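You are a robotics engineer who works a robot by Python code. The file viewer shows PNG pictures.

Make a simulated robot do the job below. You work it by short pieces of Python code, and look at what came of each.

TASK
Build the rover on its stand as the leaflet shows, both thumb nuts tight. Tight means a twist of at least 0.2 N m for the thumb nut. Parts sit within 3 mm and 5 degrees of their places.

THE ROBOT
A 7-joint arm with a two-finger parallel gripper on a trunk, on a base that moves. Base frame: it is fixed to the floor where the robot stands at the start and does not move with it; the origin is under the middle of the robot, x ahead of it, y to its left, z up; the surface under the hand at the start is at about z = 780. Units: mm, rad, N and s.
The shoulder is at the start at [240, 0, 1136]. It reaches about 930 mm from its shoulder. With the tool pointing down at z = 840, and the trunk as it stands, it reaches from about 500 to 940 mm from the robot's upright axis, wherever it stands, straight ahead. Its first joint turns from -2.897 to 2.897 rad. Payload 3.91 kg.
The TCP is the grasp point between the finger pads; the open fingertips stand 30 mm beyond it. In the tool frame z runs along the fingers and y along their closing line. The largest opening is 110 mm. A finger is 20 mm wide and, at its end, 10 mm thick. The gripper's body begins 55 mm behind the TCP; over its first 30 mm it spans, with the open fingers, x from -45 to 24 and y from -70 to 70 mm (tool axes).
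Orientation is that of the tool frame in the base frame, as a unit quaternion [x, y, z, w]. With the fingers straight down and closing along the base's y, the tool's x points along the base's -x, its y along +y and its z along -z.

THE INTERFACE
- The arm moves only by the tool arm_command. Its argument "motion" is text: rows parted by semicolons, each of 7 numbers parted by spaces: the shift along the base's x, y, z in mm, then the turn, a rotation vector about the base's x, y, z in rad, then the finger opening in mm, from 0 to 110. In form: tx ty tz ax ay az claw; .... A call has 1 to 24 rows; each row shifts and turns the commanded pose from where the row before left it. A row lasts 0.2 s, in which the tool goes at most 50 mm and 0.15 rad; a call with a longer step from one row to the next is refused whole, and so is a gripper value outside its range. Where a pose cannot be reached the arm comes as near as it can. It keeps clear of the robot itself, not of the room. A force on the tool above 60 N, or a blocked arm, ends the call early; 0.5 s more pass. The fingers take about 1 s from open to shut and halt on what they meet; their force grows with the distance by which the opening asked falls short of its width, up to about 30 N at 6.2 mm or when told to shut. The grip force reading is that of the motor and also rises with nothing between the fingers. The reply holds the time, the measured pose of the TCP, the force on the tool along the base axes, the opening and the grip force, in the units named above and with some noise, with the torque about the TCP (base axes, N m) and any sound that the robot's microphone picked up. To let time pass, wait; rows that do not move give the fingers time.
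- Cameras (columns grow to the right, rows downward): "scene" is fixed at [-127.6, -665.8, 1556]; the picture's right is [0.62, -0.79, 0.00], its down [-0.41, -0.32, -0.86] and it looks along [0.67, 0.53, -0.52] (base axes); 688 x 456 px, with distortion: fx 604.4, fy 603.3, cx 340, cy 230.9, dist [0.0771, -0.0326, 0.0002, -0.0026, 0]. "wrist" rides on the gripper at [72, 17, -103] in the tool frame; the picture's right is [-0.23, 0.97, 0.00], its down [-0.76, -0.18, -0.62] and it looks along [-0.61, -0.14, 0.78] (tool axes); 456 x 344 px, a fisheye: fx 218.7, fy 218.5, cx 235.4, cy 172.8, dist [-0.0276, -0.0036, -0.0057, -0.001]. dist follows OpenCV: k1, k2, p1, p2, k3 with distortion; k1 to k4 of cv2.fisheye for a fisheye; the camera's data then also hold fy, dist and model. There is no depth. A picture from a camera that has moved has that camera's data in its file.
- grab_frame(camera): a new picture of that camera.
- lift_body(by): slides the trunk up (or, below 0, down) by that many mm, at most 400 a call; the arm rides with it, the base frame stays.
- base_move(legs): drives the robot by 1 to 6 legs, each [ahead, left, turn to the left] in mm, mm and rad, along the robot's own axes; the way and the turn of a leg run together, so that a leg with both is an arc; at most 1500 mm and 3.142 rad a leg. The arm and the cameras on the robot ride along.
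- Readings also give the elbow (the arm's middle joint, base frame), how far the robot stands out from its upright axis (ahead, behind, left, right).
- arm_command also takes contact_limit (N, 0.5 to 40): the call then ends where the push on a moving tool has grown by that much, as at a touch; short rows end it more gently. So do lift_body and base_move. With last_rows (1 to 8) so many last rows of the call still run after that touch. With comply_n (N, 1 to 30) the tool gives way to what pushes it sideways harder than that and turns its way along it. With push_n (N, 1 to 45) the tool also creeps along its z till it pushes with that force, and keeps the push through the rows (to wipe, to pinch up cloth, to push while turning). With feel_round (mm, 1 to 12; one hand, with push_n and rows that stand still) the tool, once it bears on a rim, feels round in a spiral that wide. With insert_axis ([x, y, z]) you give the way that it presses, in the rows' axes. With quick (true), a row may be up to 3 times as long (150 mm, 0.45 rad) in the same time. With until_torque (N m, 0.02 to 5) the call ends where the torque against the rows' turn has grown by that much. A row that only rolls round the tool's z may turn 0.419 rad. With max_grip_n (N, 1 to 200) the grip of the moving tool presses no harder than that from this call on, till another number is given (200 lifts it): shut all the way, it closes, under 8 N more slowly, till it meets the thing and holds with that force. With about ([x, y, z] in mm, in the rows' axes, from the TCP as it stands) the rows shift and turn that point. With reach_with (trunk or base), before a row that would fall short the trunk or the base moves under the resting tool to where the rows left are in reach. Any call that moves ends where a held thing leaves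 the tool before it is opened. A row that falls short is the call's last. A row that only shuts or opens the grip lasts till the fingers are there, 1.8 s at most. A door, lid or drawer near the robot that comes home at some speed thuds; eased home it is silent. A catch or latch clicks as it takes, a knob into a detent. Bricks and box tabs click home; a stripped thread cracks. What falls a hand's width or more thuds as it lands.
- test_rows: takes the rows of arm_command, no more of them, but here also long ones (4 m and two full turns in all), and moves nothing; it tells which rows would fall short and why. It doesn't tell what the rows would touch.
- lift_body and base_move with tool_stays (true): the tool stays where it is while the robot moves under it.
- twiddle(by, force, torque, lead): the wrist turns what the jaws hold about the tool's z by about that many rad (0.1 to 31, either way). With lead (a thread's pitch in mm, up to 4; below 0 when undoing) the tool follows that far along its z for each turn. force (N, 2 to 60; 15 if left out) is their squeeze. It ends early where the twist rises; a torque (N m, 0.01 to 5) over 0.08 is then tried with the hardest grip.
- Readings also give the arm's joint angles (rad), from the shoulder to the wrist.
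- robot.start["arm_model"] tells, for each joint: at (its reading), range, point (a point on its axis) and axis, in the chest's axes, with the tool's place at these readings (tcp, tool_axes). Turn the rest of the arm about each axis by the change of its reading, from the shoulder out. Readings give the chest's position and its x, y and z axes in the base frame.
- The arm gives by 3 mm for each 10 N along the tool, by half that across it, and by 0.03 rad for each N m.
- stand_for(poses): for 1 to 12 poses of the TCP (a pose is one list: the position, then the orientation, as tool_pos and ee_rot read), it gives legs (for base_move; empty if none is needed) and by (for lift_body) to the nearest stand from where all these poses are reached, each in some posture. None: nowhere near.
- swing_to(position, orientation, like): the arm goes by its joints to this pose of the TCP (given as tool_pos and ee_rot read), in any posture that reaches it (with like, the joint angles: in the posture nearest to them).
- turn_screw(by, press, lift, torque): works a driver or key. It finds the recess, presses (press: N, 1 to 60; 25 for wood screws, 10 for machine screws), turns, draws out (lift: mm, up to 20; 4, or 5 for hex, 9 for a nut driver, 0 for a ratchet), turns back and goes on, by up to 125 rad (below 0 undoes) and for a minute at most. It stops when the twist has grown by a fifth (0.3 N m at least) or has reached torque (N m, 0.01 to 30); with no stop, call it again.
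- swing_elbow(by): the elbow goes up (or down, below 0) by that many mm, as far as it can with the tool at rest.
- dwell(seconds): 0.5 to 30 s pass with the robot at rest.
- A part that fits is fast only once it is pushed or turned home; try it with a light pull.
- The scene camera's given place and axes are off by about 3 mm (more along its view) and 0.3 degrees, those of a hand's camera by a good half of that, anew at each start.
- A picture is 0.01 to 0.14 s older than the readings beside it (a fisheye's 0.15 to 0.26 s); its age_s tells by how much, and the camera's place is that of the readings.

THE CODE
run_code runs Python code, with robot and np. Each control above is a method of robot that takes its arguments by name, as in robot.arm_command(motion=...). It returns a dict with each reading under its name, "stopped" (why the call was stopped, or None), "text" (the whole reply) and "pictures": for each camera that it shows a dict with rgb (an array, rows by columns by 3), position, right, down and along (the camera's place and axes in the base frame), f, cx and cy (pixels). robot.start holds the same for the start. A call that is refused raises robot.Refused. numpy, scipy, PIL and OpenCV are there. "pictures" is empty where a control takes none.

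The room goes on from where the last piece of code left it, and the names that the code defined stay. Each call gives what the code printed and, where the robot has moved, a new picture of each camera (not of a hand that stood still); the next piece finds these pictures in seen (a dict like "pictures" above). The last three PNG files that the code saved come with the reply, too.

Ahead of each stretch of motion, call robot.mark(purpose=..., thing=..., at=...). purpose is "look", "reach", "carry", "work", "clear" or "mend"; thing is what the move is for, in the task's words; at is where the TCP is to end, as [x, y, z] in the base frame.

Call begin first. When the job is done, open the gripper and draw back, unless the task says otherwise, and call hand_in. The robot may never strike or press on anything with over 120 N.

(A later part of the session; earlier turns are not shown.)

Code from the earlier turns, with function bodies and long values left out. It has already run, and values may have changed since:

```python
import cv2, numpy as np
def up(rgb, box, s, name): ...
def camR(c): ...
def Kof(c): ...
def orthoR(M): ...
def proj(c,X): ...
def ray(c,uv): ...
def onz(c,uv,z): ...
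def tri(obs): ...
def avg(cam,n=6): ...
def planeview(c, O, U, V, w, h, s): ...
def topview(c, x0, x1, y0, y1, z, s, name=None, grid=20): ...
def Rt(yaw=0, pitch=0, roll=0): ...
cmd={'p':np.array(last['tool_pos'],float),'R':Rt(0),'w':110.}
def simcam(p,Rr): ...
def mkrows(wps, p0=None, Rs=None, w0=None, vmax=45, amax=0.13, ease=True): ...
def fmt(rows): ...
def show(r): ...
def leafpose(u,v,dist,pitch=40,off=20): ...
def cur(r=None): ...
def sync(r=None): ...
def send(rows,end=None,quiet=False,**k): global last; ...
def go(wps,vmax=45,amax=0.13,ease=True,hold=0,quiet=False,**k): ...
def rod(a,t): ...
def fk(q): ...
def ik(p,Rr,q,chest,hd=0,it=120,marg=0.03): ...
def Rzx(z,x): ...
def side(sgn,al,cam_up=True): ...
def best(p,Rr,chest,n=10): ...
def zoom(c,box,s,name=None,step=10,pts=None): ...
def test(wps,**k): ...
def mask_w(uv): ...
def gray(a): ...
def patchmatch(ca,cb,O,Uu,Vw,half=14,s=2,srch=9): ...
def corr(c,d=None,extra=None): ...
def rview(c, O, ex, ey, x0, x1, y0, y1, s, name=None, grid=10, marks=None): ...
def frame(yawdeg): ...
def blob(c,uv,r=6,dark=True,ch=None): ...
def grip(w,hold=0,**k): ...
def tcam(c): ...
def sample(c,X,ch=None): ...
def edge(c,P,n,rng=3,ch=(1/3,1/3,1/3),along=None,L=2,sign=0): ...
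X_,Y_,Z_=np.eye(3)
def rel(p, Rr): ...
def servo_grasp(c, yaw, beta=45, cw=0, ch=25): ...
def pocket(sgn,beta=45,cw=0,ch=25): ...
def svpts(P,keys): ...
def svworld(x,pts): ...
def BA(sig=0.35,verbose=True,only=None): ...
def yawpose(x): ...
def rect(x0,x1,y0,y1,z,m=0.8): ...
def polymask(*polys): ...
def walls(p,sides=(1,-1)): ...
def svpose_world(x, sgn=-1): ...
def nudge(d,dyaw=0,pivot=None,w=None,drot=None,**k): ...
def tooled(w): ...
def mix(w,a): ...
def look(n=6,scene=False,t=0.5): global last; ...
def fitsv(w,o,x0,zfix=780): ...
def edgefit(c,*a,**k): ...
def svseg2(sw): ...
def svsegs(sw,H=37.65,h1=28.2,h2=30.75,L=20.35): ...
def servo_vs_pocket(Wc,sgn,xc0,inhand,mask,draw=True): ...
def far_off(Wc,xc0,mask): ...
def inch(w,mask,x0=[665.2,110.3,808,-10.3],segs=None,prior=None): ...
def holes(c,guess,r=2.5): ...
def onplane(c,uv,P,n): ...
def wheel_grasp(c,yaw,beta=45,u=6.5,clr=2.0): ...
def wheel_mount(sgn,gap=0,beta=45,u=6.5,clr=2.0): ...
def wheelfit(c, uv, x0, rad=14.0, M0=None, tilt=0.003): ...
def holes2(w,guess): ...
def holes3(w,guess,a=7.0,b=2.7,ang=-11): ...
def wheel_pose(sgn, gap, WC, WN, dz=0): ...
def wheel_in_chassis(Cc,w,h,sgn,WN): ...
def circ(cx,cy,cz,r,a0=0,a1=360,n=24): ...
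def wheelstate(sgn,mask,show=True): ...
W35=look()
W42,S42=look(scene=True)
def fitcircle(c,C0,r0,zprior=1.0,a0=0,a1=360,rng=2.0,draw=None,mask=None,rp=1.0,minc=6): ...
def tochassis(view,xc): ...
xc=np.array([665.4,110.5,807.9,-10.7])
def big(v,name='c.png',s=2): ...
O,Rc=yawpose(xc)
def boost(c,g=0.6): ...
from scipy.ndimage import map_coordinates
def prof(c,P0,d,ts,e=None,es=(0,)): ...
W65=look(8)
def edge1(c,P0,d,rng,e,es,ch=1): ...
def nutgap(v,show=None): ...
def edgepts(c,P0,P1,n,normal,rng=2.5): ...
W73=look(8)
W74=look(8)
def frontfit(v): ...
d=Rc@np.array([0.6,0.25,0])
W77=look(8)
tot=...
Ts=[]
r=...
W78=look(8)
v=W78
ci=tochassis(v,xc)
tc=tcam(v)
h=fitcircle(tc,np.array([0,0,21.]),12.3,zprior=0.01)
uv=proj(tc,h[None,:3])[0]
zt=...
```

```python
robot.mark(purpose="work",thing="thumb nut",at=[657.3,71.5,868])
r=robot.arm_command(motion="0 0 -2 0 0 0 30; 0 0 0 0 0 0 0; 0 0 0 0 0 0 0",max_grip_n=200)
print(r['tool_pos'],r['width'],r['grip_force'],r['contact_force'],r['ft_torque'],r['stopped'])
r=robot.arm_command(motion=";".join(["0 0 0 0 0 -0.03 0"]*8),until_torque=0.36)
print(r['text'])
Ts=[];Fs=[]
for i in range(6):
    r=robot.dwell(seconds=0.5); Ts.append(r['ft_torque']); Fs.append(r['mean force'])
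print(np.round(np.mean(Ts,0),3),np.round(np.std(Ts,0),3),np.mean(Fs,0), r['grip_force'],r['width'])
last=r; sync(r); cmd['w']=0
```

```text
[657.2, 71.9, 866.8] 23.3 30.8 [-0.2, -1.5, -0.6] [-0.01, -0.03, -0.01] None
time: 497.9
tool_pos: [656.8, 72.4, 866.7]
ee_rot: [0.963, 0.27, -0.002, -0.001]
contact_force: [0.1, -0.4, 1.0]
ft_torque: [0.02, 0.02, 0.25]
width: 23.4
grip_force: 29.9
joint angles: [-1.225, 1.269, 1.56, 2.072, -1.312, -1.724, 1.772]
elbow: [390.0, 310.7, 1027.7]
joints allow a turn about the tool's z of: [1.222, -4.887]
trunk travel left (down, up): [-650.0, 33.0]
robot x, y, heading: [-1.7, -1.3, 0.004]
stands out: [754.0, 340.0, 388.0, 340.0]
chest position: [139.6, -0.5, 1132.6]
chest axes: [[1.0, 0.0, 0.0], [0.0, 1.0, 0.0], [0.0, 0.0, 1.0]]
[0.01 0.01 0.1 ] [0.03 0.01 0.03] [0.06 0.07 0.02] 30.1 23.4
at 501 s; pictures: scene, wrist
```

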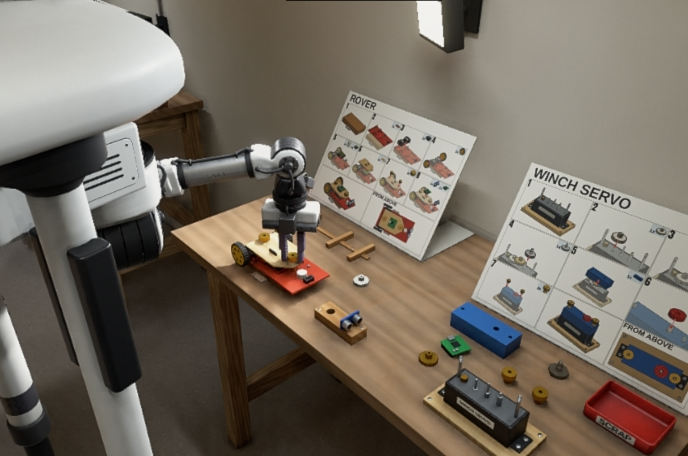

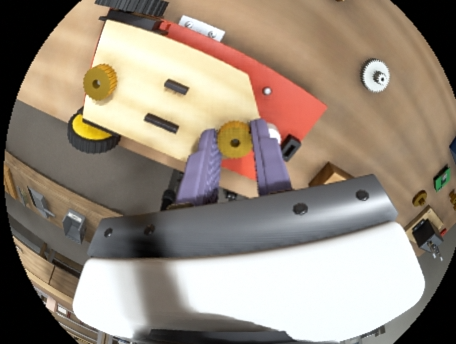

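```python
def knurl(v,zt,a0,a1,N=None):
    tc=tcam(v); h=fitcircle(tc,np.array([0,0,zt]),3.2,zprior=0.01)
    ang=np.radians(np.arange(a0,a1,1.0))
    rs=np.arange(11.6,13.0,0.2)
    sig=[]
    for a in ang:
        P=np.array([[h[0]+q*np.cos(a),h[1]+q*np.sin(a),zt] for q in rs]); uv=proj(tc,P)
        im=tc['rgb'].astype(float); y=im[...,0]+im[...,1]-2*im[...,2]
        sig.append(map_coordinates(y,[uv[:,1],uv[:,0]],order=1).mean())
    sig=np.array(sig); sig-=np.polyval(np.polyfit(ang,sig,4),ang)
    w=np.hanning(len(ang))
    amp={n:(sig*w*np.exp(-1j*n*ang)).sum()/w.sum() for n in range(16,45)}
    n=N or max(amp,key=lambda k:abs(amp[k]))
    return n,abs(amp[n]),-np.degrees(np.angle(amp[n]))/n
print(knurl(W74,20.7,110,250),knurl(W65,19,110,250),knurl(W78,21,120,240))
Wa=look(8); 
rs=[]
for i in range(3):
    r=robot.arm_command(motion="0 0 0 0 0 -0.02 0;0 0 0 0 0 -0.02 0",until_torque=0.4); rs.append(r['ft_torque'][2]); print(r['ft_torque'],r['ee_rot'],r['stopped'],r['time'])
last=r; sync(r); cmd['w']=0
Wb=look(8)
print(knurl(Wa,18.5,130,230),knurl(Wb,18.5,130,230))
zoom(Wa,(205,110,265,170),14,'a.png',step=5);zoom(Wb,(205,110,265,170),14,'b.png',step=5)
```

```text
(24, np.float64(1.789127104401837), np.float64(-0.9899504142896848)) (16, np.float64(1.3368304620403513), np.float64(6.492157301070304)) (23, np.float64(1.024358561195137), np.float64(2.8935975289402918))
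look at [656.8, 72.4, 866.7] [0.964, 0.266, -0.002, -0.001] F [-0.3, 0.5, 0.4] T [0.03, 0.04, 0.06] w 23.4 cmd-err [0. 0. 0.] [0. 0. 0.] elbow [390.0, 310.7, 1027.7]
[0.01, 0.0, 0.24] [0.969, 0.248, -0.002, 0.0] None 502.1
[0.0, -0.01, 0.26] [0.974, 0.228, -0.002, -0.001] None 502.8
[0.0, 0.01, 0.25] [0.978, 0.209, -0.002, 0.0] None 503.5
look at [656.8, 72.4, 866.7] [0.979, 0.206, -0.002, -0.001] F [-0.4, 0.5, -0.7] T [0.01, 0.02, 0.11] w 23.4 cmd-err [0. 0. 0.] [ 0.11  0.02 -0.36] elbow [391.6, 315.7, 1032.1]
(23, np.float64(0.8788490639746449), np.float64(0.6051797639543948)) (23, np.float64(0.8885843866831815), np.float64(0.6736352634834264))
at 504 s; pictures: scene, wrist, a.png, b.png
```

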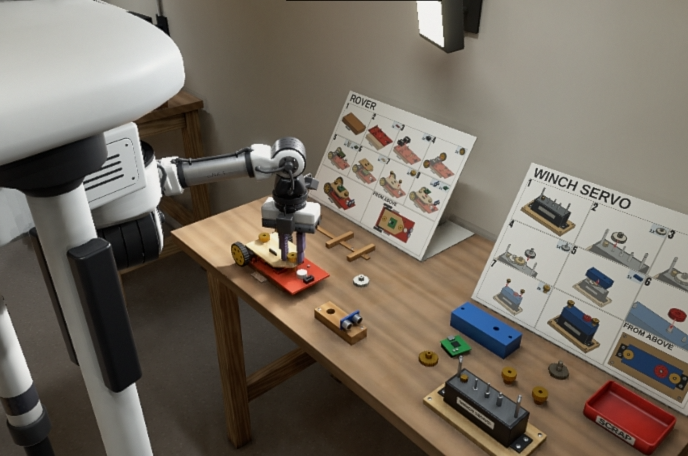

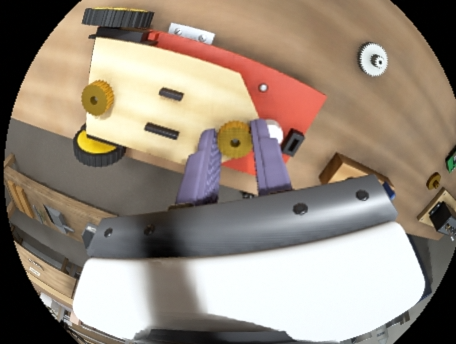

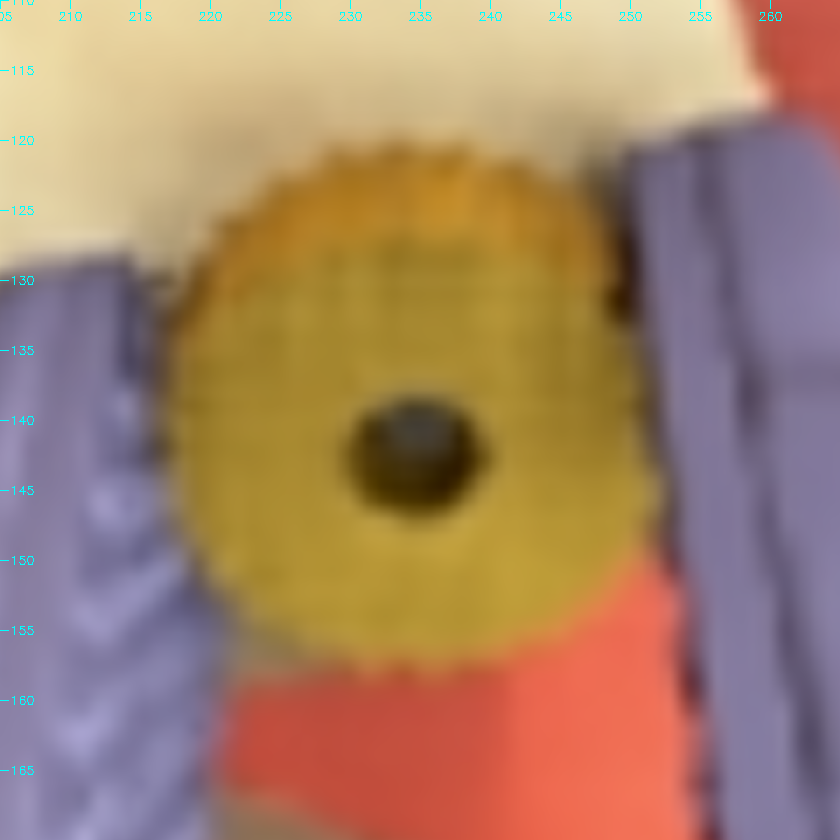

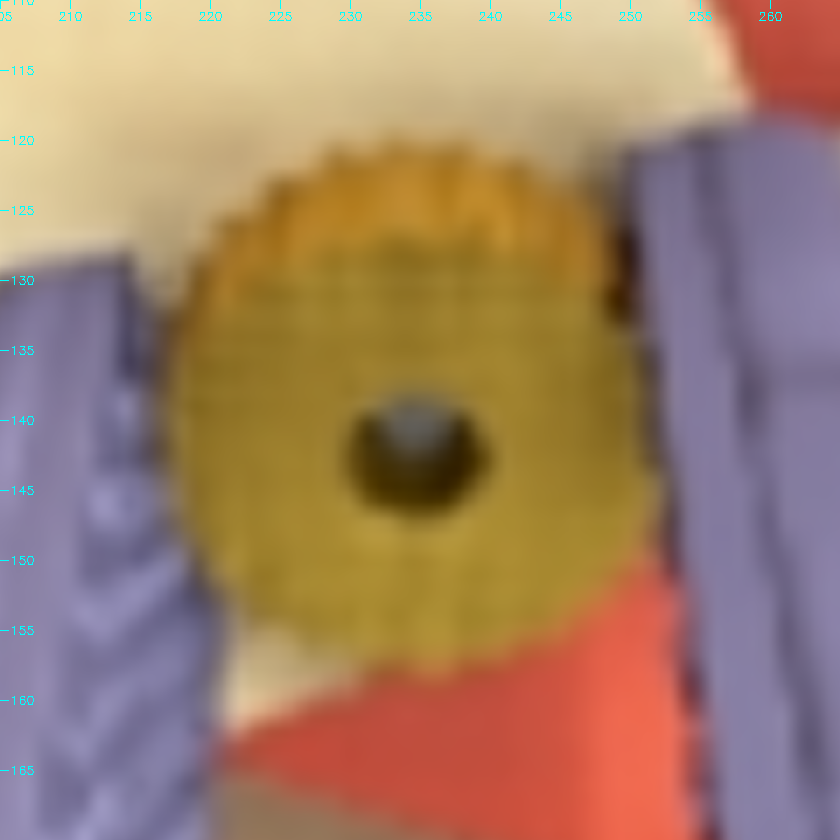

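```python
robot.mark(purpose="work",thing="thumb nut",at=[656.8,72.4,866.7])
for i in range(3):
    r=robot.arm_command(motion=";".join(["0 0 0 0 0 -0.055 0"]*4),until_torque=0.36 if i==0 else 0.15)
    print(r['ft_torque'],r['contact_force'],r['ee_rot'],r['tool_pos'],r['stopped'],r['time'],[l for l in r['text'].split('\n') if 'heard' in l or 'joints allow' in l])
    if r['stopped'] or r['ft_torque'][2]>0.33: break
last=r; sync(r); cmd['w']=0
Wc=look(8)
print(knurl(Wb,18.5,130,230),knurl(Wc,18.5,130,230))
zoom(Wc,(205,110,265,170),14,'b.png',step=5)
```

```text
[-0.03, 0.03, 0.34] [-2.7, 2.3, -0.3] [0.995, 0.104, -0.003, -0.002] [655.9, 72.7, 868.0] None 505.8 ["joints allow a turn about the tool's z of: [0.873, -5.236]"]
look at [656.1, 72.4, 868.0] [0.995, 0.101, -0.003, -0.001] F [-2.4, 2.5, -0.6] T [0.02, 0.08, 0.14] w 23.4 cmd-err [ 0.2 -0.3  0. ] [-0.11 -0.01 -0.34] elbow [392.9, 316.7, 1037.4]
(23, np.float64(0.8885843866831815), np.float64(0.6736352634834264)) (22, np.float64(1.1941563224418807), np.float64(8.09258918208896))
at 506 s; pictures: scene, wrist, b.png
```

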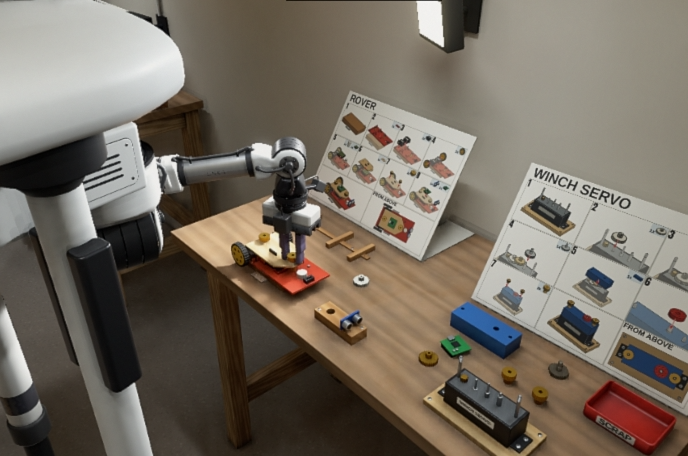

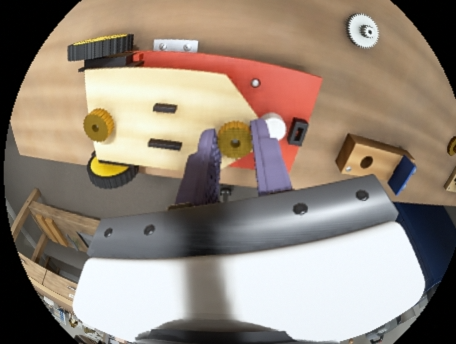

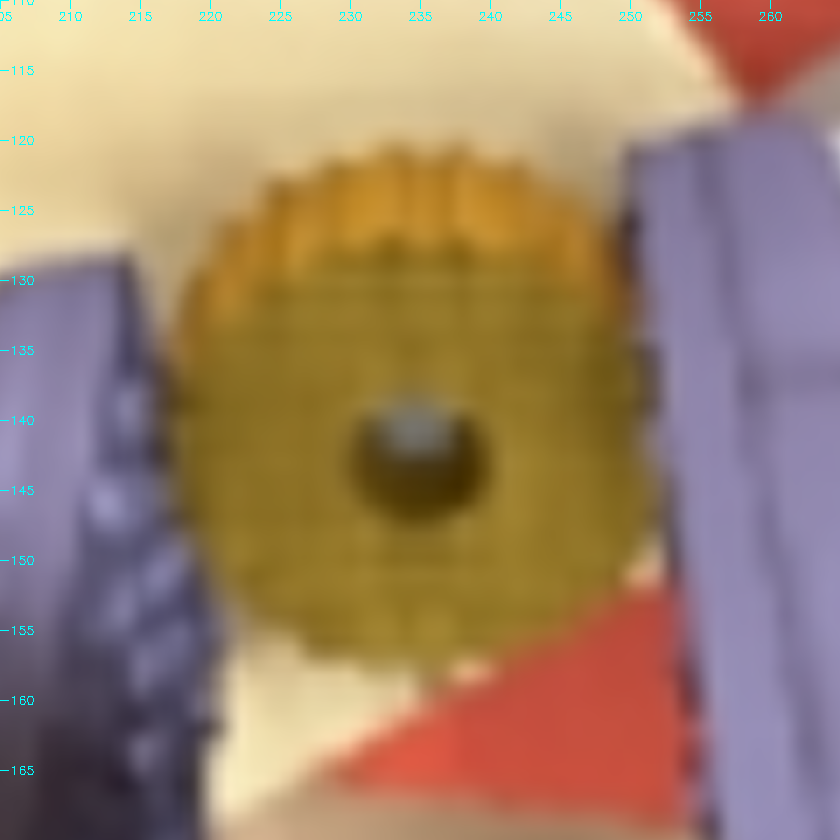

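```python
tcn=tcam(Wc)
hF=fitcircle(tcn,np.array([0,0,19.]),3.2,zprior=0.01)
zoom(Wc,(70,95,130,155),12,'a.png',step=5)
cw=corr(Wc)
F=np.ravel(onz(cw,proj(tcn,hF[None,:3])[0],848.5)); 
hr=fitcircle(cw,F+Rc@np.array([-105,0,0.]),3.2,zprior=0.01,rng=3); print(F,hr,np.linalg.norm(hr[:2]-F[:2]))
robot.mark(purpose="clear",thing="thumb nut",at=[656.1,72.4,888])
grip(35)
go([(cmd['p']+np.array([0,0,20.]),cmd['R'],35)],vmax=15)
robot.mark(purpose="reach",thing="thumb nut",at=[676.5,175.3,867])
go([(np.array([660,92,894.]),Rt(-163),35),(np.array([675,167,894.]),Rt(-142),35),(np.array([676.5,175.3,882.]),Rt(-140),35)])
W79=look(8)
tc=tcam(W79)
zt=W79['tp'][2]-848
for z in (zt-1,zt,zt+1):
    print(fitcircle(tc,np.array([0,0,z*1.]),3.2,zprior=0.01,rng=3),fitcircle(tc,np.array([0,0,z*1.]),12.3,zprior=0.01,rng=3))
zoom(W79,(180,80,300,200),8,'b.png')
```

```text
[655.91  72.45 848.5 ] [676.22 176.31 848.5    3.1 ] 105.83202636468602
t 507.0 pos [656.1, 72.2, 868.0] rot [0.995, 0.096, -0.003, -0.001] F [0.0, 0.4, 0.3] T [0.03, 0.01, 0.03] w 35.3 g 0.1 | stopped: None
   > mean force: [-0.51, 0.54, 0.02]
   > joints allow a turn about the tool's z of: [0.873, -5.236]
t 508.0 pos [657.8, 72.0, 887.0] rot [0.995, 0.096, -0.003, -0.001] F [0.7, 0.1, 1.0] T [0.01, -0.02, 0.02] w 35.3 g 0.0 | stopped: None
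   > joints allow a turn about the tool's z of: [0.873, -5.061]
t 509.5 pos [675.4, 174.8, 881.3] rot [0.942, 0.334, 0.001, 0.002] F [0.0, -0.5, 0.2] T [-0.01, 0.05, -0.03] w 35.3 g 0.1 | stopped: None
   > joints allow a turn about the tool's z of: [1.047, -4.887]
look at [675.4, 174.6, 881.3] [0.943, 0.334, 0.002, 0.002] F [0.6, 0.1, -0.7] T [0.01, -0.03, 0.02] w 35.3 cmd-err [-1.1 -0.7 -0.7] [-0.14 -0.29 -0.99] elbow [350.9, 333.0, 1045.9]
[ 1.27 -0.21 32.3   3.16] [ 1.33 -0.23 32.3  12.13]
[ 0.75 -0.34 33.3   3.18] [ 0.8  -0.36 33.3  12.22]
[ 0.24 -0.47 34.3   3.21] [ 0.29 -0.49 34.3  12.3 ]
at 510 s; pictures: scene, wrist, a.png, b.png
```

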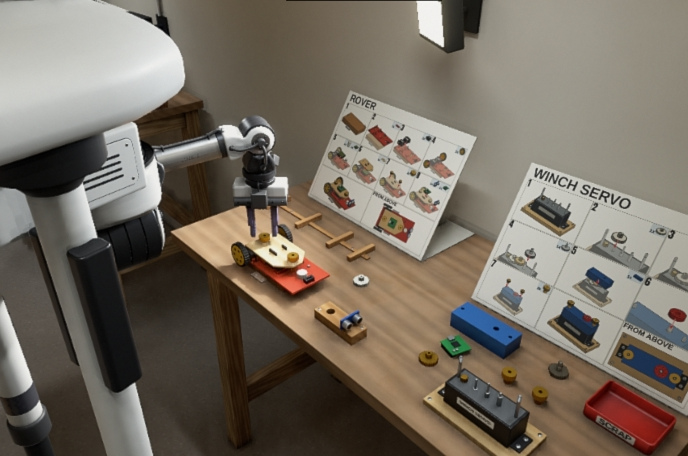

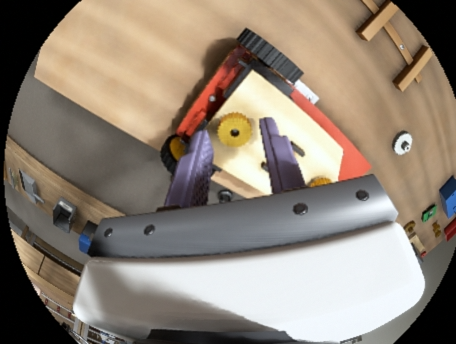

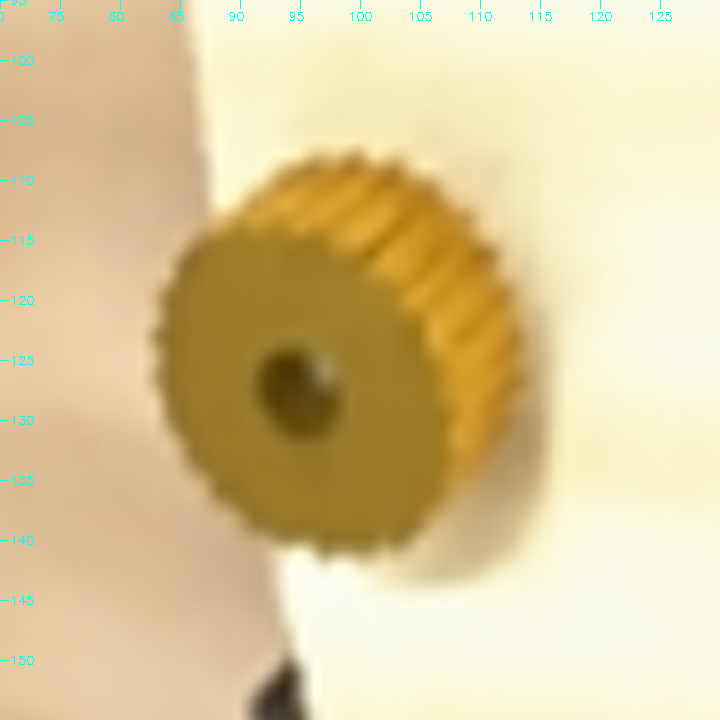

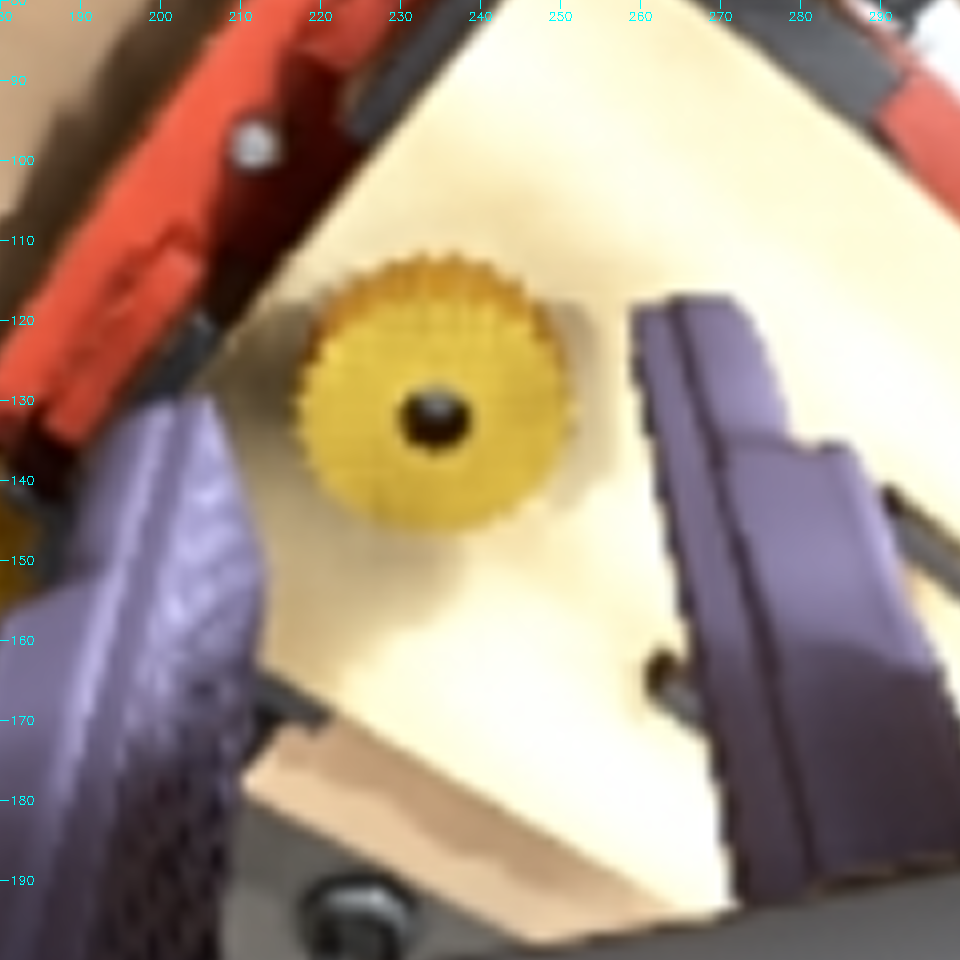

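```python
d=W79['tR'].apply([0.7,-0.1,0]); d[2]=-14.3
nudge(d,vmax=8,contact_limit=6)
robot.mark(purpose="work",thing="thumb nut",at=[676.3,175.2,867])
grip(0)
print(last['tool_pos'],last['contact_force'],last['ft_torque'],last['width'],last['grip_force'])
for i in range(6):
    r=robot.arm_command(motion=";".join(["0 0 0 0 0 -0.04 0"]*3),until_torque=0.38 if i==0 else 0.2)
    print(r['ft_torque'],r['contact_force'],r['ee_rot'],r['tool_pos'],r['stopped'],r['time'],[l for l in r['text'].split('\n') if 'heard' in l or 'joints allow' in l])
    if r['stopped'] or r['ft_torque'][2]>0.305: break
last=r; sync(r); cmd['w']=0
```

```text
t 511.3 pos [678.6, 174.7, 865.0] rot [0.943, 0.334, 0.002, 0.002] F [-0.5, -1.2, 1.0] T [0.02, 0.02, -0.04] w 35.3 g 0.0 | stopped: None
   > joints allow a turn about the tool's z of: [1.047, -5.061]
t 512.0 pos [678.3, 175.1, 865.1] rot [0.942, 0.335, 0.001, 0.001] F [-0.4, 0.9, 0.5] T [0.05, -0.01, 0.01] w 24.2 g 30.2 | stopped: None
   > mean force: [-0.55, 0.61, 0.28]
   > joints allow a turn about the tool's z of: [1.047, -5.061]
[678.3, 175.1, 865.1] [-0.4, 0.9, 0.5] [0.05, -0.01, 0.01] 24.2 30.2
[0.03, 0.07, 0.04] [-1.7, 1.8, 0.8] [0.96, 0.28, 0.0, -0.001] [678.4, 175.0, 865.1] None 512.9 ["joints allow a turn about the tool's z of: [0.873, -5.061]"]
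[0.02, 0.06, 0.2] [0.3, 0.5, -0.1] [0.975, 0.223, 0.001, 0.001] [678.5, 175.2, 865.1] None 513.8 ["joints allow a turn about the tool's z of: [0.873, -5.236]"]
[0.0, -0.01, 0.26] [1.0, -0.3, -0.6] [0.986, 0.165, 0.002, 0.002] [678.7, 175.2, 865.1] None 514.7 ["joints allow a turn about the tool's z of: [0.698, -5.411]"]
[0.02, 0.0, 0.33] [0.4, 0.0, 0.2] [0.994, 0.108, 0.001, 0.002] [678.7, 175.1, 865.1] None 515.6 ["joints allow a turn about the tool's z of: [0.524, -5.411]"]
at 516 s; pictures: scene, wrist
```

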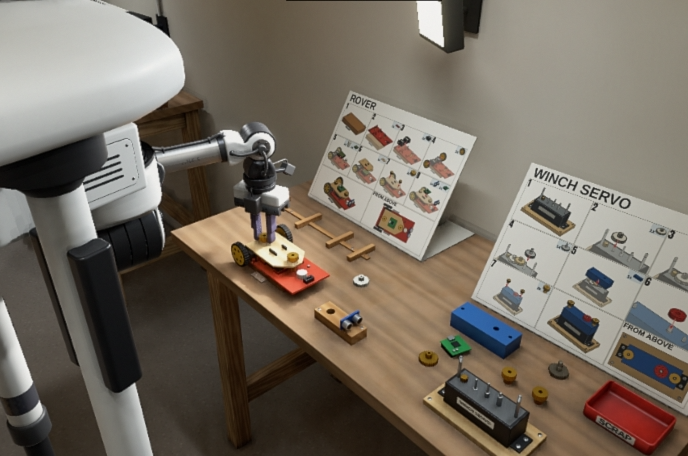

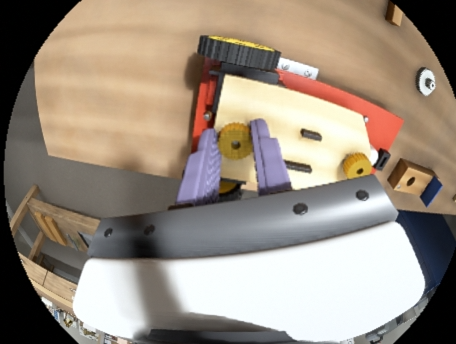

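```python
zoom(Wc,(330,120,430,210),10,'a.png',step=10)
big(W35,'b.png',2)
big(W42,'c.png',2)
```

```text
at 516 s; pictures: a.png, b.png, c.png
```

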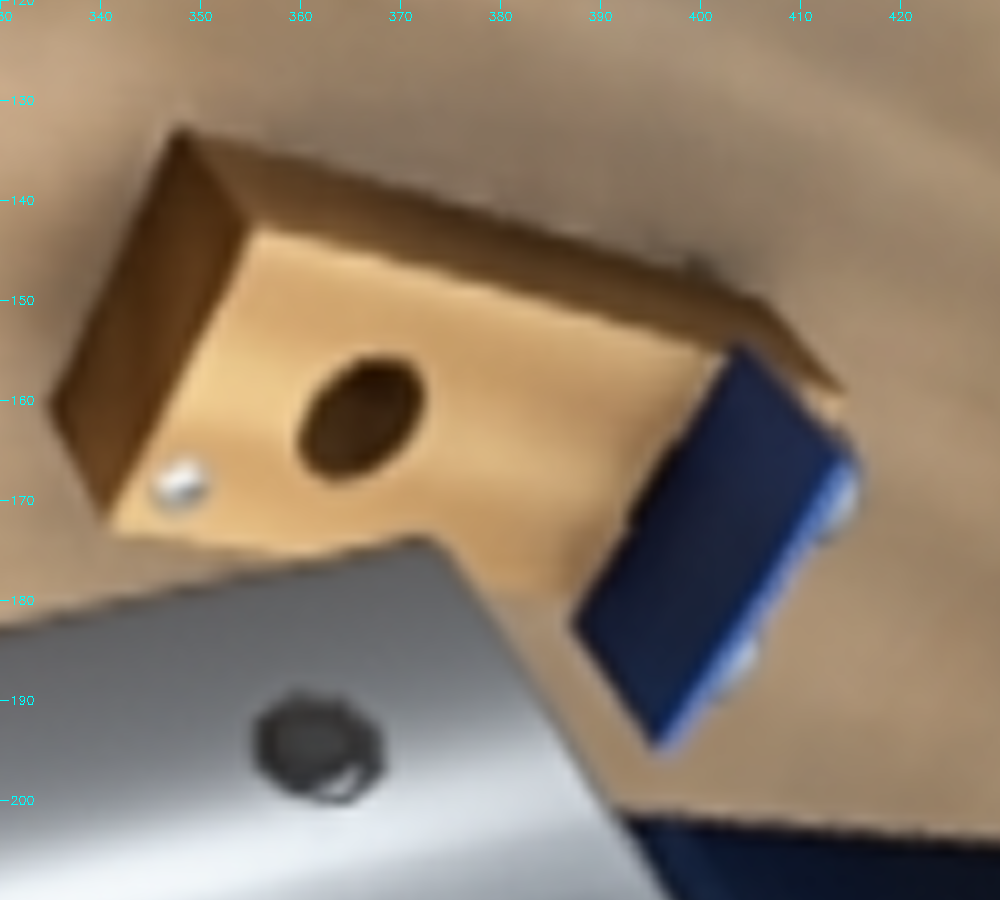

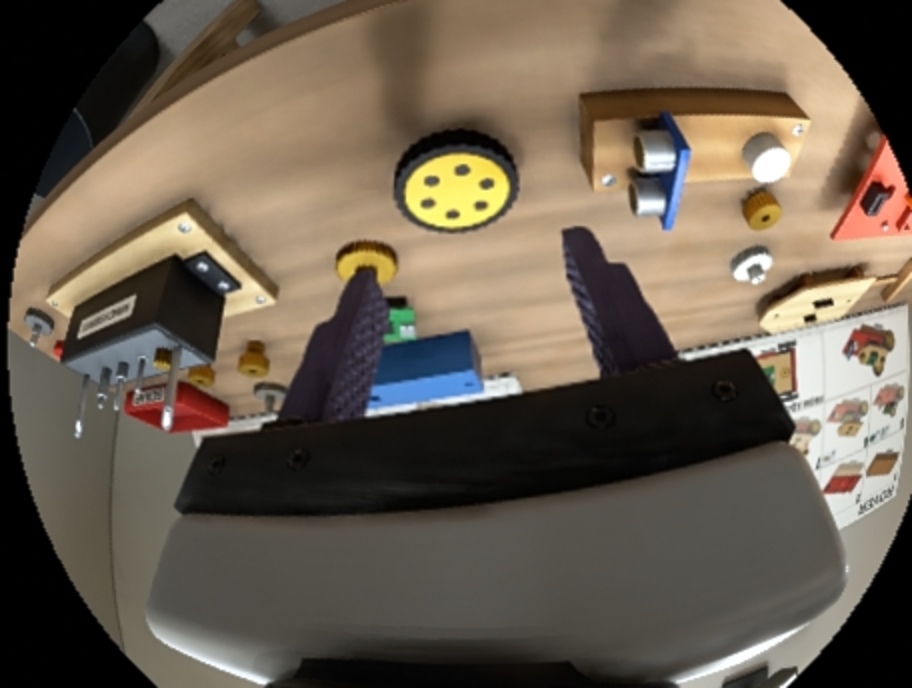

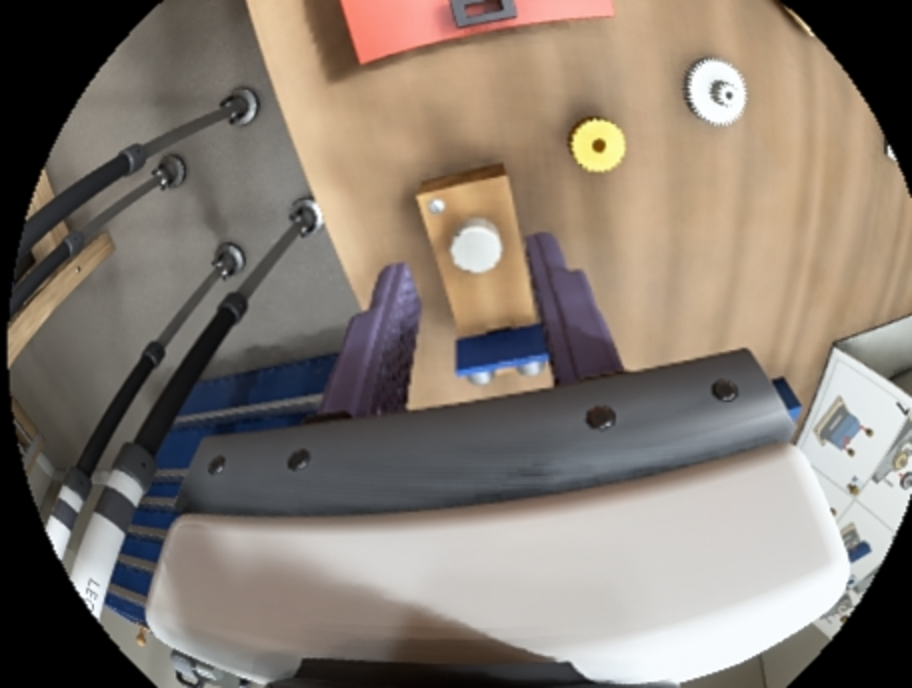

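```python
zoom(boost(W35),(305,45,365,125),12,'a.png',step=5)
zoom(boost(W42),(220,150,285,200),14,'b.png',step=5)
m73=polymask([(70,0),(245,0),(245,70),(95,105)])
ci=tochassis(W73,xc)
rview(boost(ci,0.8),np.array([0,0,10.]),X_,Y_,50,110,-25,25,16,'c.png',grid=5)
print(ci['position'], tochassis(W74,xc)['position'])
```

```text
[ 87.86  52.36 132.86] [ 85.85  55.3  113.12]
at 516 s; pictures: a.png, b.png, c.png
```

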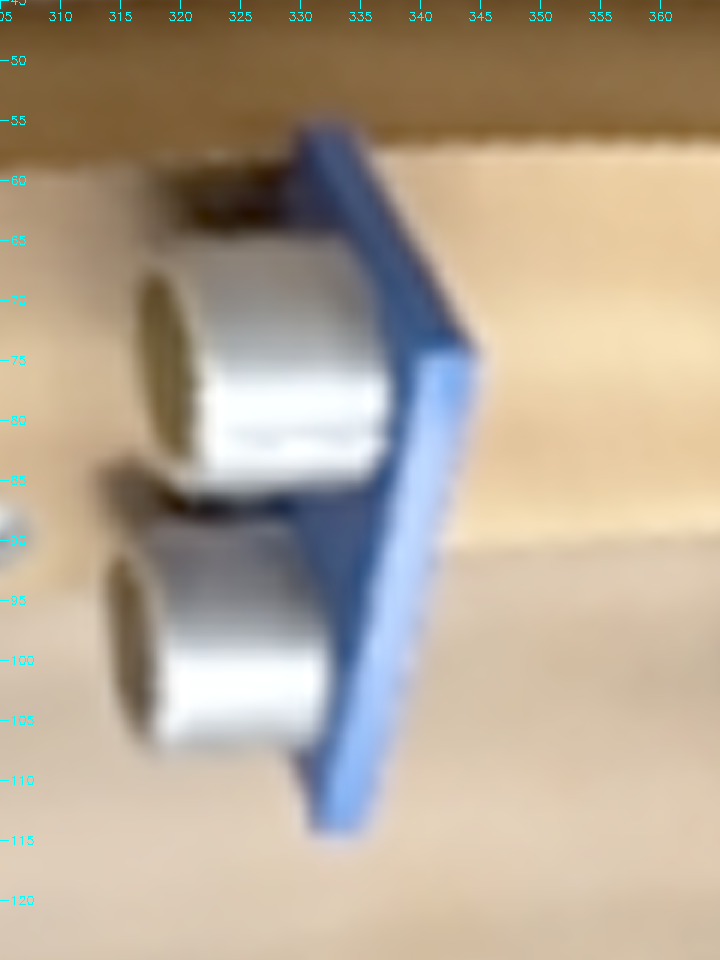

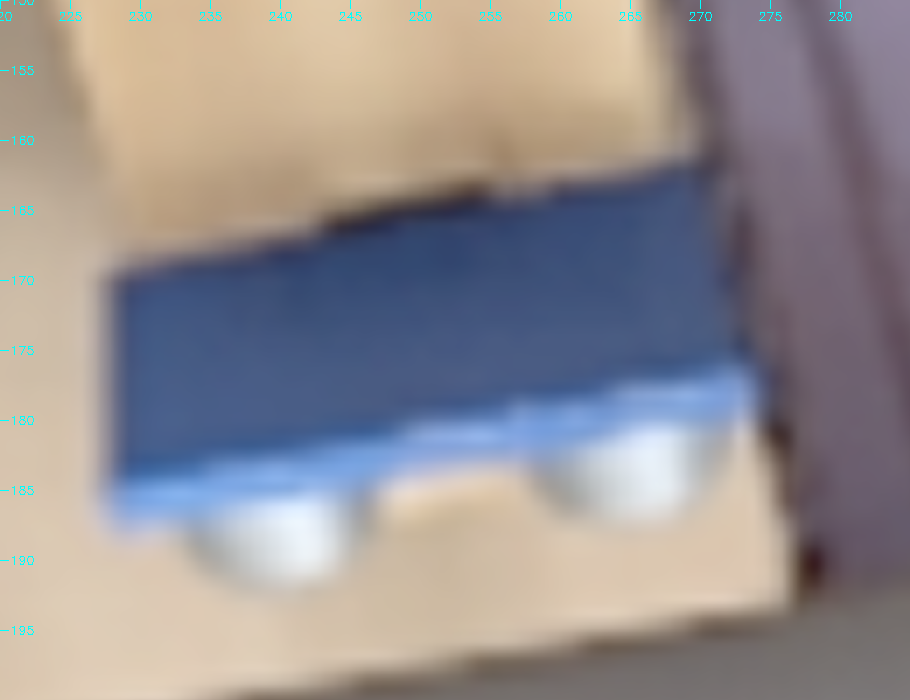

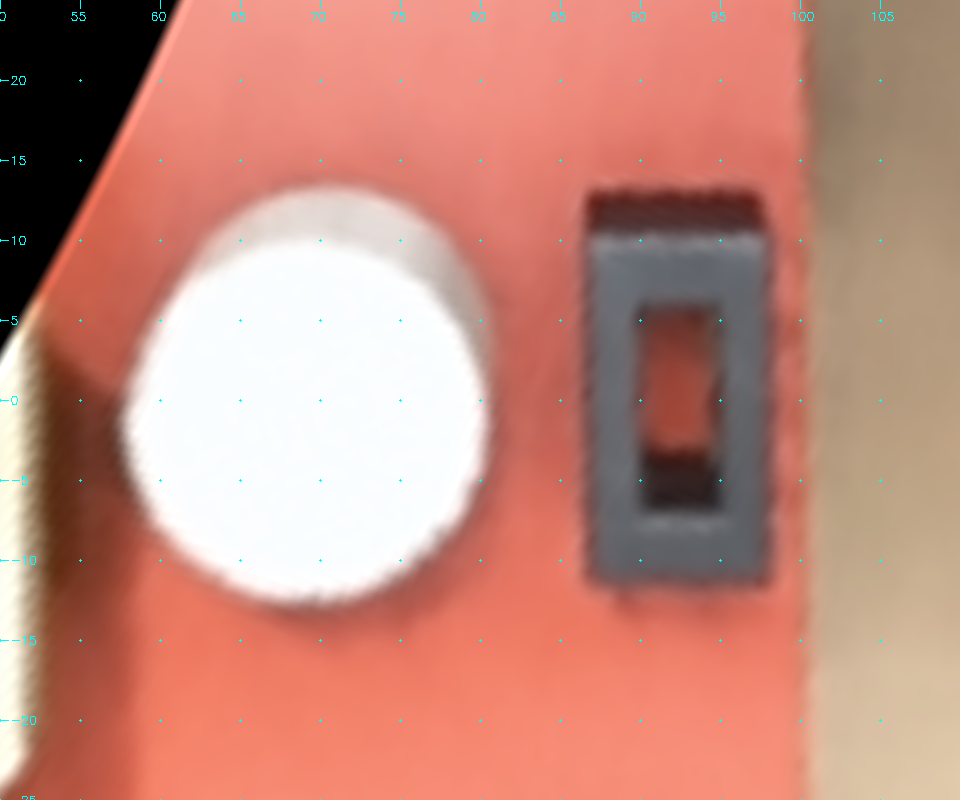

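```python
c35,c42,cc=corr(W35),corr(W42),corr(Wc)
A=tri([(c35,(344.5,74.3)),(c42,(227.3,184.3)),(cc,(395.3,194.3))])
B=tri([(c35,(335.5,114.3)),(c42,(273.3,176)),(cc,(413.7,165))])
C=tri([(c35,(334,55.3)),(c42,(227.5,169.7)),(cc,(387.3,182.5))])
D=tri([(c42,(270.5,161.5)),(cc,(404,154.3))])
for q in (A,B,C,D): print(q)
e=B[0]-A[0]; print(np.linalg.norm(e),np.degrees(np.arctan2(e[1],e[0])),(A[0]+B[0])/2)
```

```text
(array([ 572.02, -119.92,  825.61]), [0.26, 1.4, 1.15])
(array([ 616.27, -128.01,  825.56]), [0.41, 1.66, 1.51])
(array([ 571.84, -118.86,  803.58]), [0.41, 1.01, 1.41])
(array([ 615.75, -128.49,  802.29]), [1.15, 1.15])
44.98207802491238 -10.360798033851212 [ 594.14 -123.97  825.59]
at 516 s; pictures: none, as the robot has not moved
```

```python
robot.mark(purpose="clear",thing="thumb nut",at=[678.6,175.1,892])
grip(35)
go([(cmd['p']+np.array([0,0,25.]),cmd['R'],35)],vmax=18)
robot.mark(purpose="reach",thing="sensor",at=[593.8,-126,837])
go([(np.array([668,140,902.]),Rt(-158),42),(np.array([605,-90,900.]),Rt(-104),58),(np.array([593.8,-126,885.]),Rt(-100.4),58),(np.array([593.8,-126,862.]),Rt(-100.4),58)])
W80=look(8)
tc=tcam(W80)
zt=W80['tp'][2]-825.6
rview(boost(tc,0.7),np.array([0,0,zt]),-X_,Y_,-30,30,-35,35,14,'a.png',grid=5)
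```

```text
t 516.3 pos [678.7, 175.0, 865.1] rot [0.995, 0.104, 0.002, 0.002] F [-0.2, -0.1, 0.6] T [0.03, -0.03, -0.02] w 35.1 g 0.0 | stopped: None
   > mean force: [-0.12, -0.18, 0.08]
   > joints allow a turn about the tool's z of: [0.524, -5.411]
t 517.3 pos [678.1, 176.4, 890.9] rot [0.995, 0.104, 0.003, 0.002] F [-0.8, 0.7, 0.0] T [-0.02, 0.02, 0.0] w 35.1 g 0.0 | stopped: None
   > joints allow a turn about the tool's z of: [0.524, -5.411]
t 520.1 pos [592.4, -126.7, 862.0] rot [0.772, 0.636, 0.0, -0.003] F [0.2, 0.0, -0.4] T [-0.02, -0.02, 0.01] w 57.8 g 0.0 | stopped: None
   > joints allow a turn about the tool's z of: [2.618, -3.491]
look at [592.4, -126.7, 862.1] [0.772, 0.636, 0.0, -0.003] F [-0.8, -0.1, 0.0] T [0.0, 0.01, -0.03] w 57.8 cmd-err [-1.4 -0.7  0.1] [ 0.26  0.22 -0.63] elbow [507.7, 225.2, 1031.7]
at 521 s; pictures: scene, wrist, a.png
```

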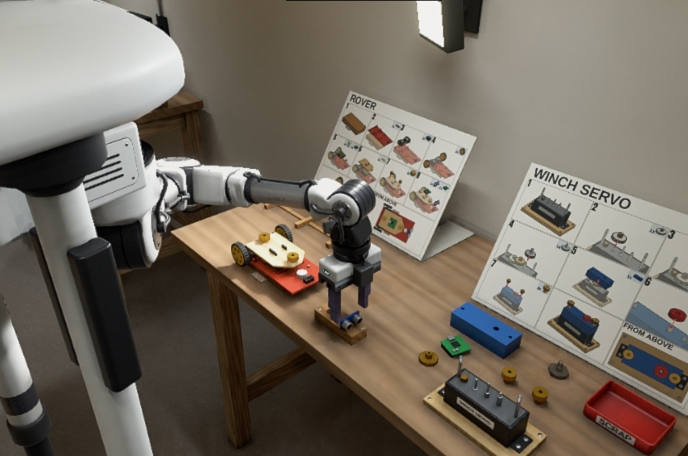

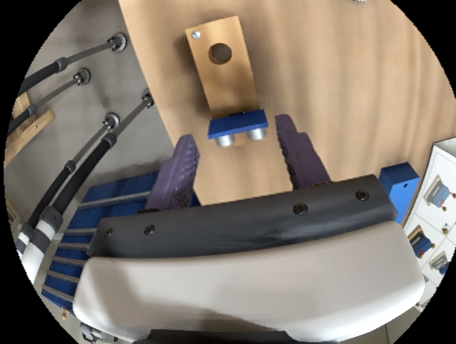

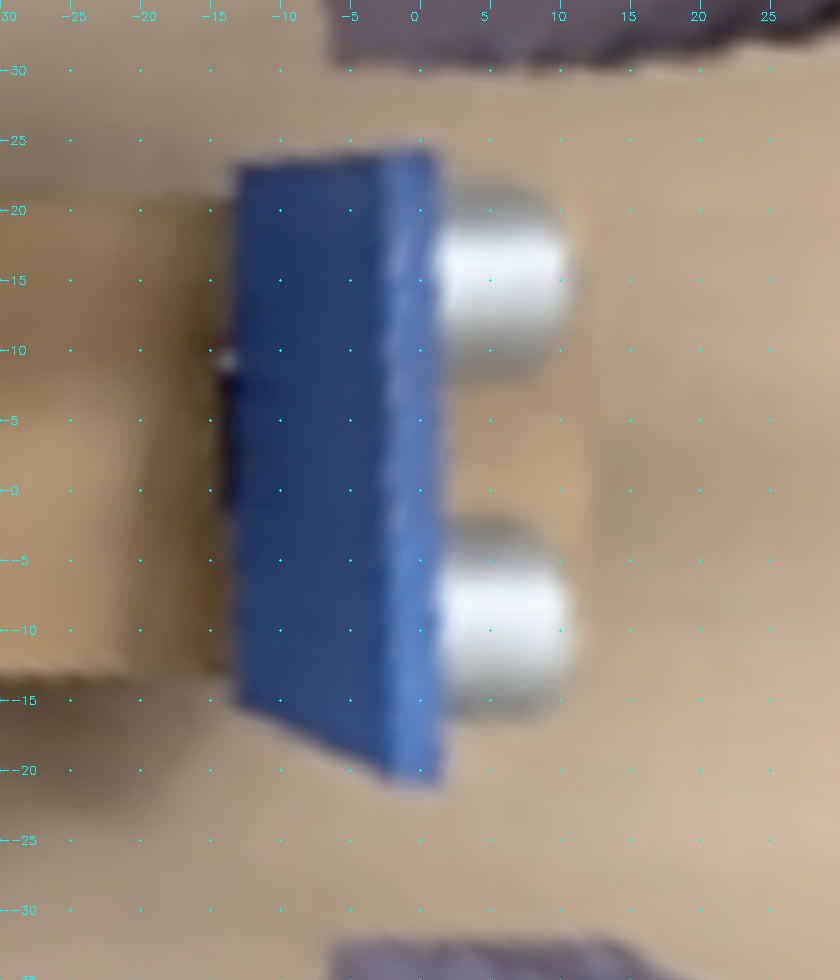

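```python
nudge(Rc@np.array([-0.9,1.8,-24.0]),dyaw=0.4,w=53,vmax=12,contact_limit=5)
W81=look(8)
tc=tcam(W81)
zt=W81['tp'][2]-826.3; print(zt)
rview(boost(tc,0.7),np.array([0,0,zt]),-X_,Y_,-30,30,-35,35,14,'a.png',grid=5)
```

```text
t 522.1 pos [595.9, -126.3, 839.0] rot [0.769, 0.639, -0.001, -0.003] F [0.3, -0.3, 0.4] T [0.01, 0.0, 0.02] w 53.1 g 0.0 | stopped: None
   > joints allow a turn about the tool's z of: [2.618, -3.491]
look at [595.8, -126.4, 839.2] [0.769, 0.639, 0.0, -0.001] F [-0.3, -0.4, 0.1] T [0.0, -0.02, -0.03] w 53.1 cmd-err [ 0.06 -0.95  1.2 ] [ 0.09  0.07 -0.55] elbow [502.6, 221.3, 1019.5]
12.900000000000091
at 523 s; pictures: scene, wrist, a.png
```

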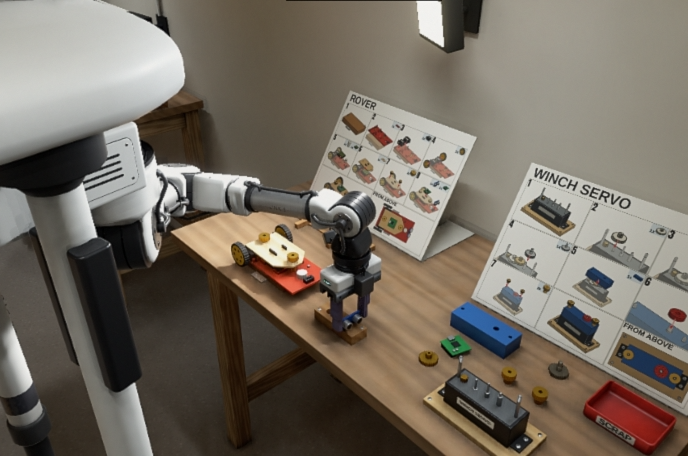

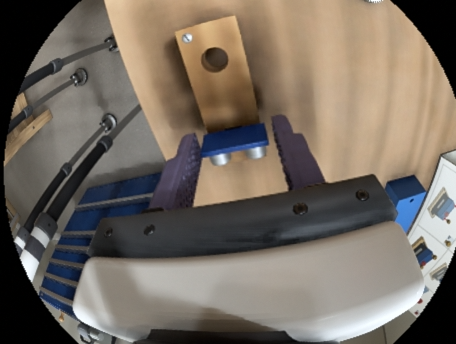

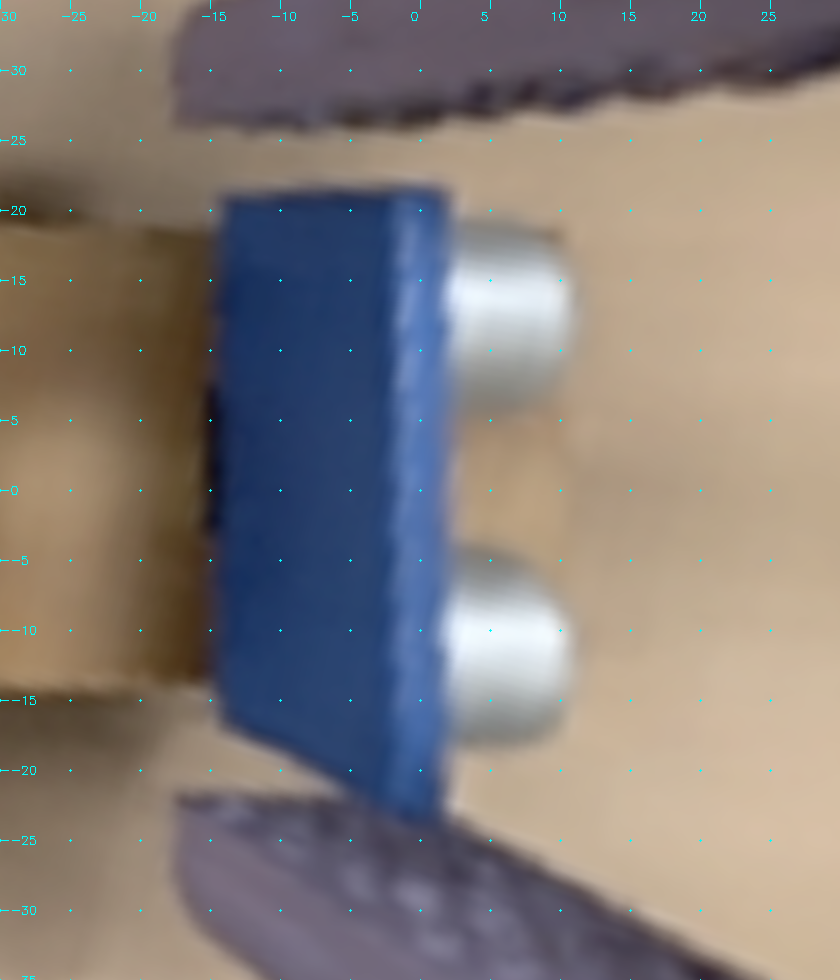

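```python
nudge(Rc@np.array([0,-0.9,-1.0]))
grip(32)
robot.mark(purpose="carry",thing="sensor",at=[648,19.5,852])
go([(cmd['p']+np.array([0,0,12.]),cmd['R'],32)],vmax=4,contact_limit=12)
if not last['stopped']:
    go([(cmd['p']+np.array([0,0,18.]),cmd['R'],32)],vmax=15)
W82=look(8)
tc=tcam(W82)
rview(boost(tc,0.7),np.array([0,0,12.]),-X_,Y_,-30,30,-35,35,14,'a.png',grid=5)
zoom(boost(W82,0.7),(190,100,280,175),11,'b.png',step=5)
```

```text
t 523.2 pos [593.7, -125.0, 838.2] rot [0.769, 0.639, 0.0, -0.001] F [-0.3, -0.5, 0.3] T [-0.04, 0.02, 0.01] w 53.1 g 0.0 | stopped: None
   > joints allow a turn about the tool's z of: [2.618, -3.491]
t 524.0 pos [594.0, -125.0, 838.3] rot [0.769, 0.639, 0.0, -0.001] F [0.4, 0.4, -0.1] T [-0.01, -0.03, 0.01] w 45.1 g 30.1 | stopped: None
   > mean force: [0.34, -0.34, 0.24]
   > joints allow a turn about the tool's z of: [2.618, -3.491]
t 525.2 pos [594.6, -125.5, 851.2] rot [0.77, 0.638, -0.001, -0.001] F [0.0, -0.1, 0.2] T [0.02, 0.01, -0.03] w 45.1 g 30.2 | stopped: None
   > joints allow a turn about the tool's z of: [2.618, -3.491]
t 526.1 pos [594.3, -124.5, 868.0] rot [0.77, 0.638, -0.001, -0.001] F [0.6, 0.5, 0.2] T [-0.02, 0.0, -0.01] w 45.1 g 29.9 | stopped: None
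   > joints allow a turn about the tool's z of: [2.618, -3.316]
look at [594.4, -124.4, 868.1] [0.77, 0.638, -0.001, -0.001] F [-1.2, 0.5, 0.2] T [-0.03, 0.0, 0.02] w 45.1 cmd-err [-0.45  0.88  1.1 ] [ 0.01  0.16 -0.71] elbow [507.1, 225.3, 1033.3]
at 527 s; pictures: scene, wrist, a.png, b.png
```

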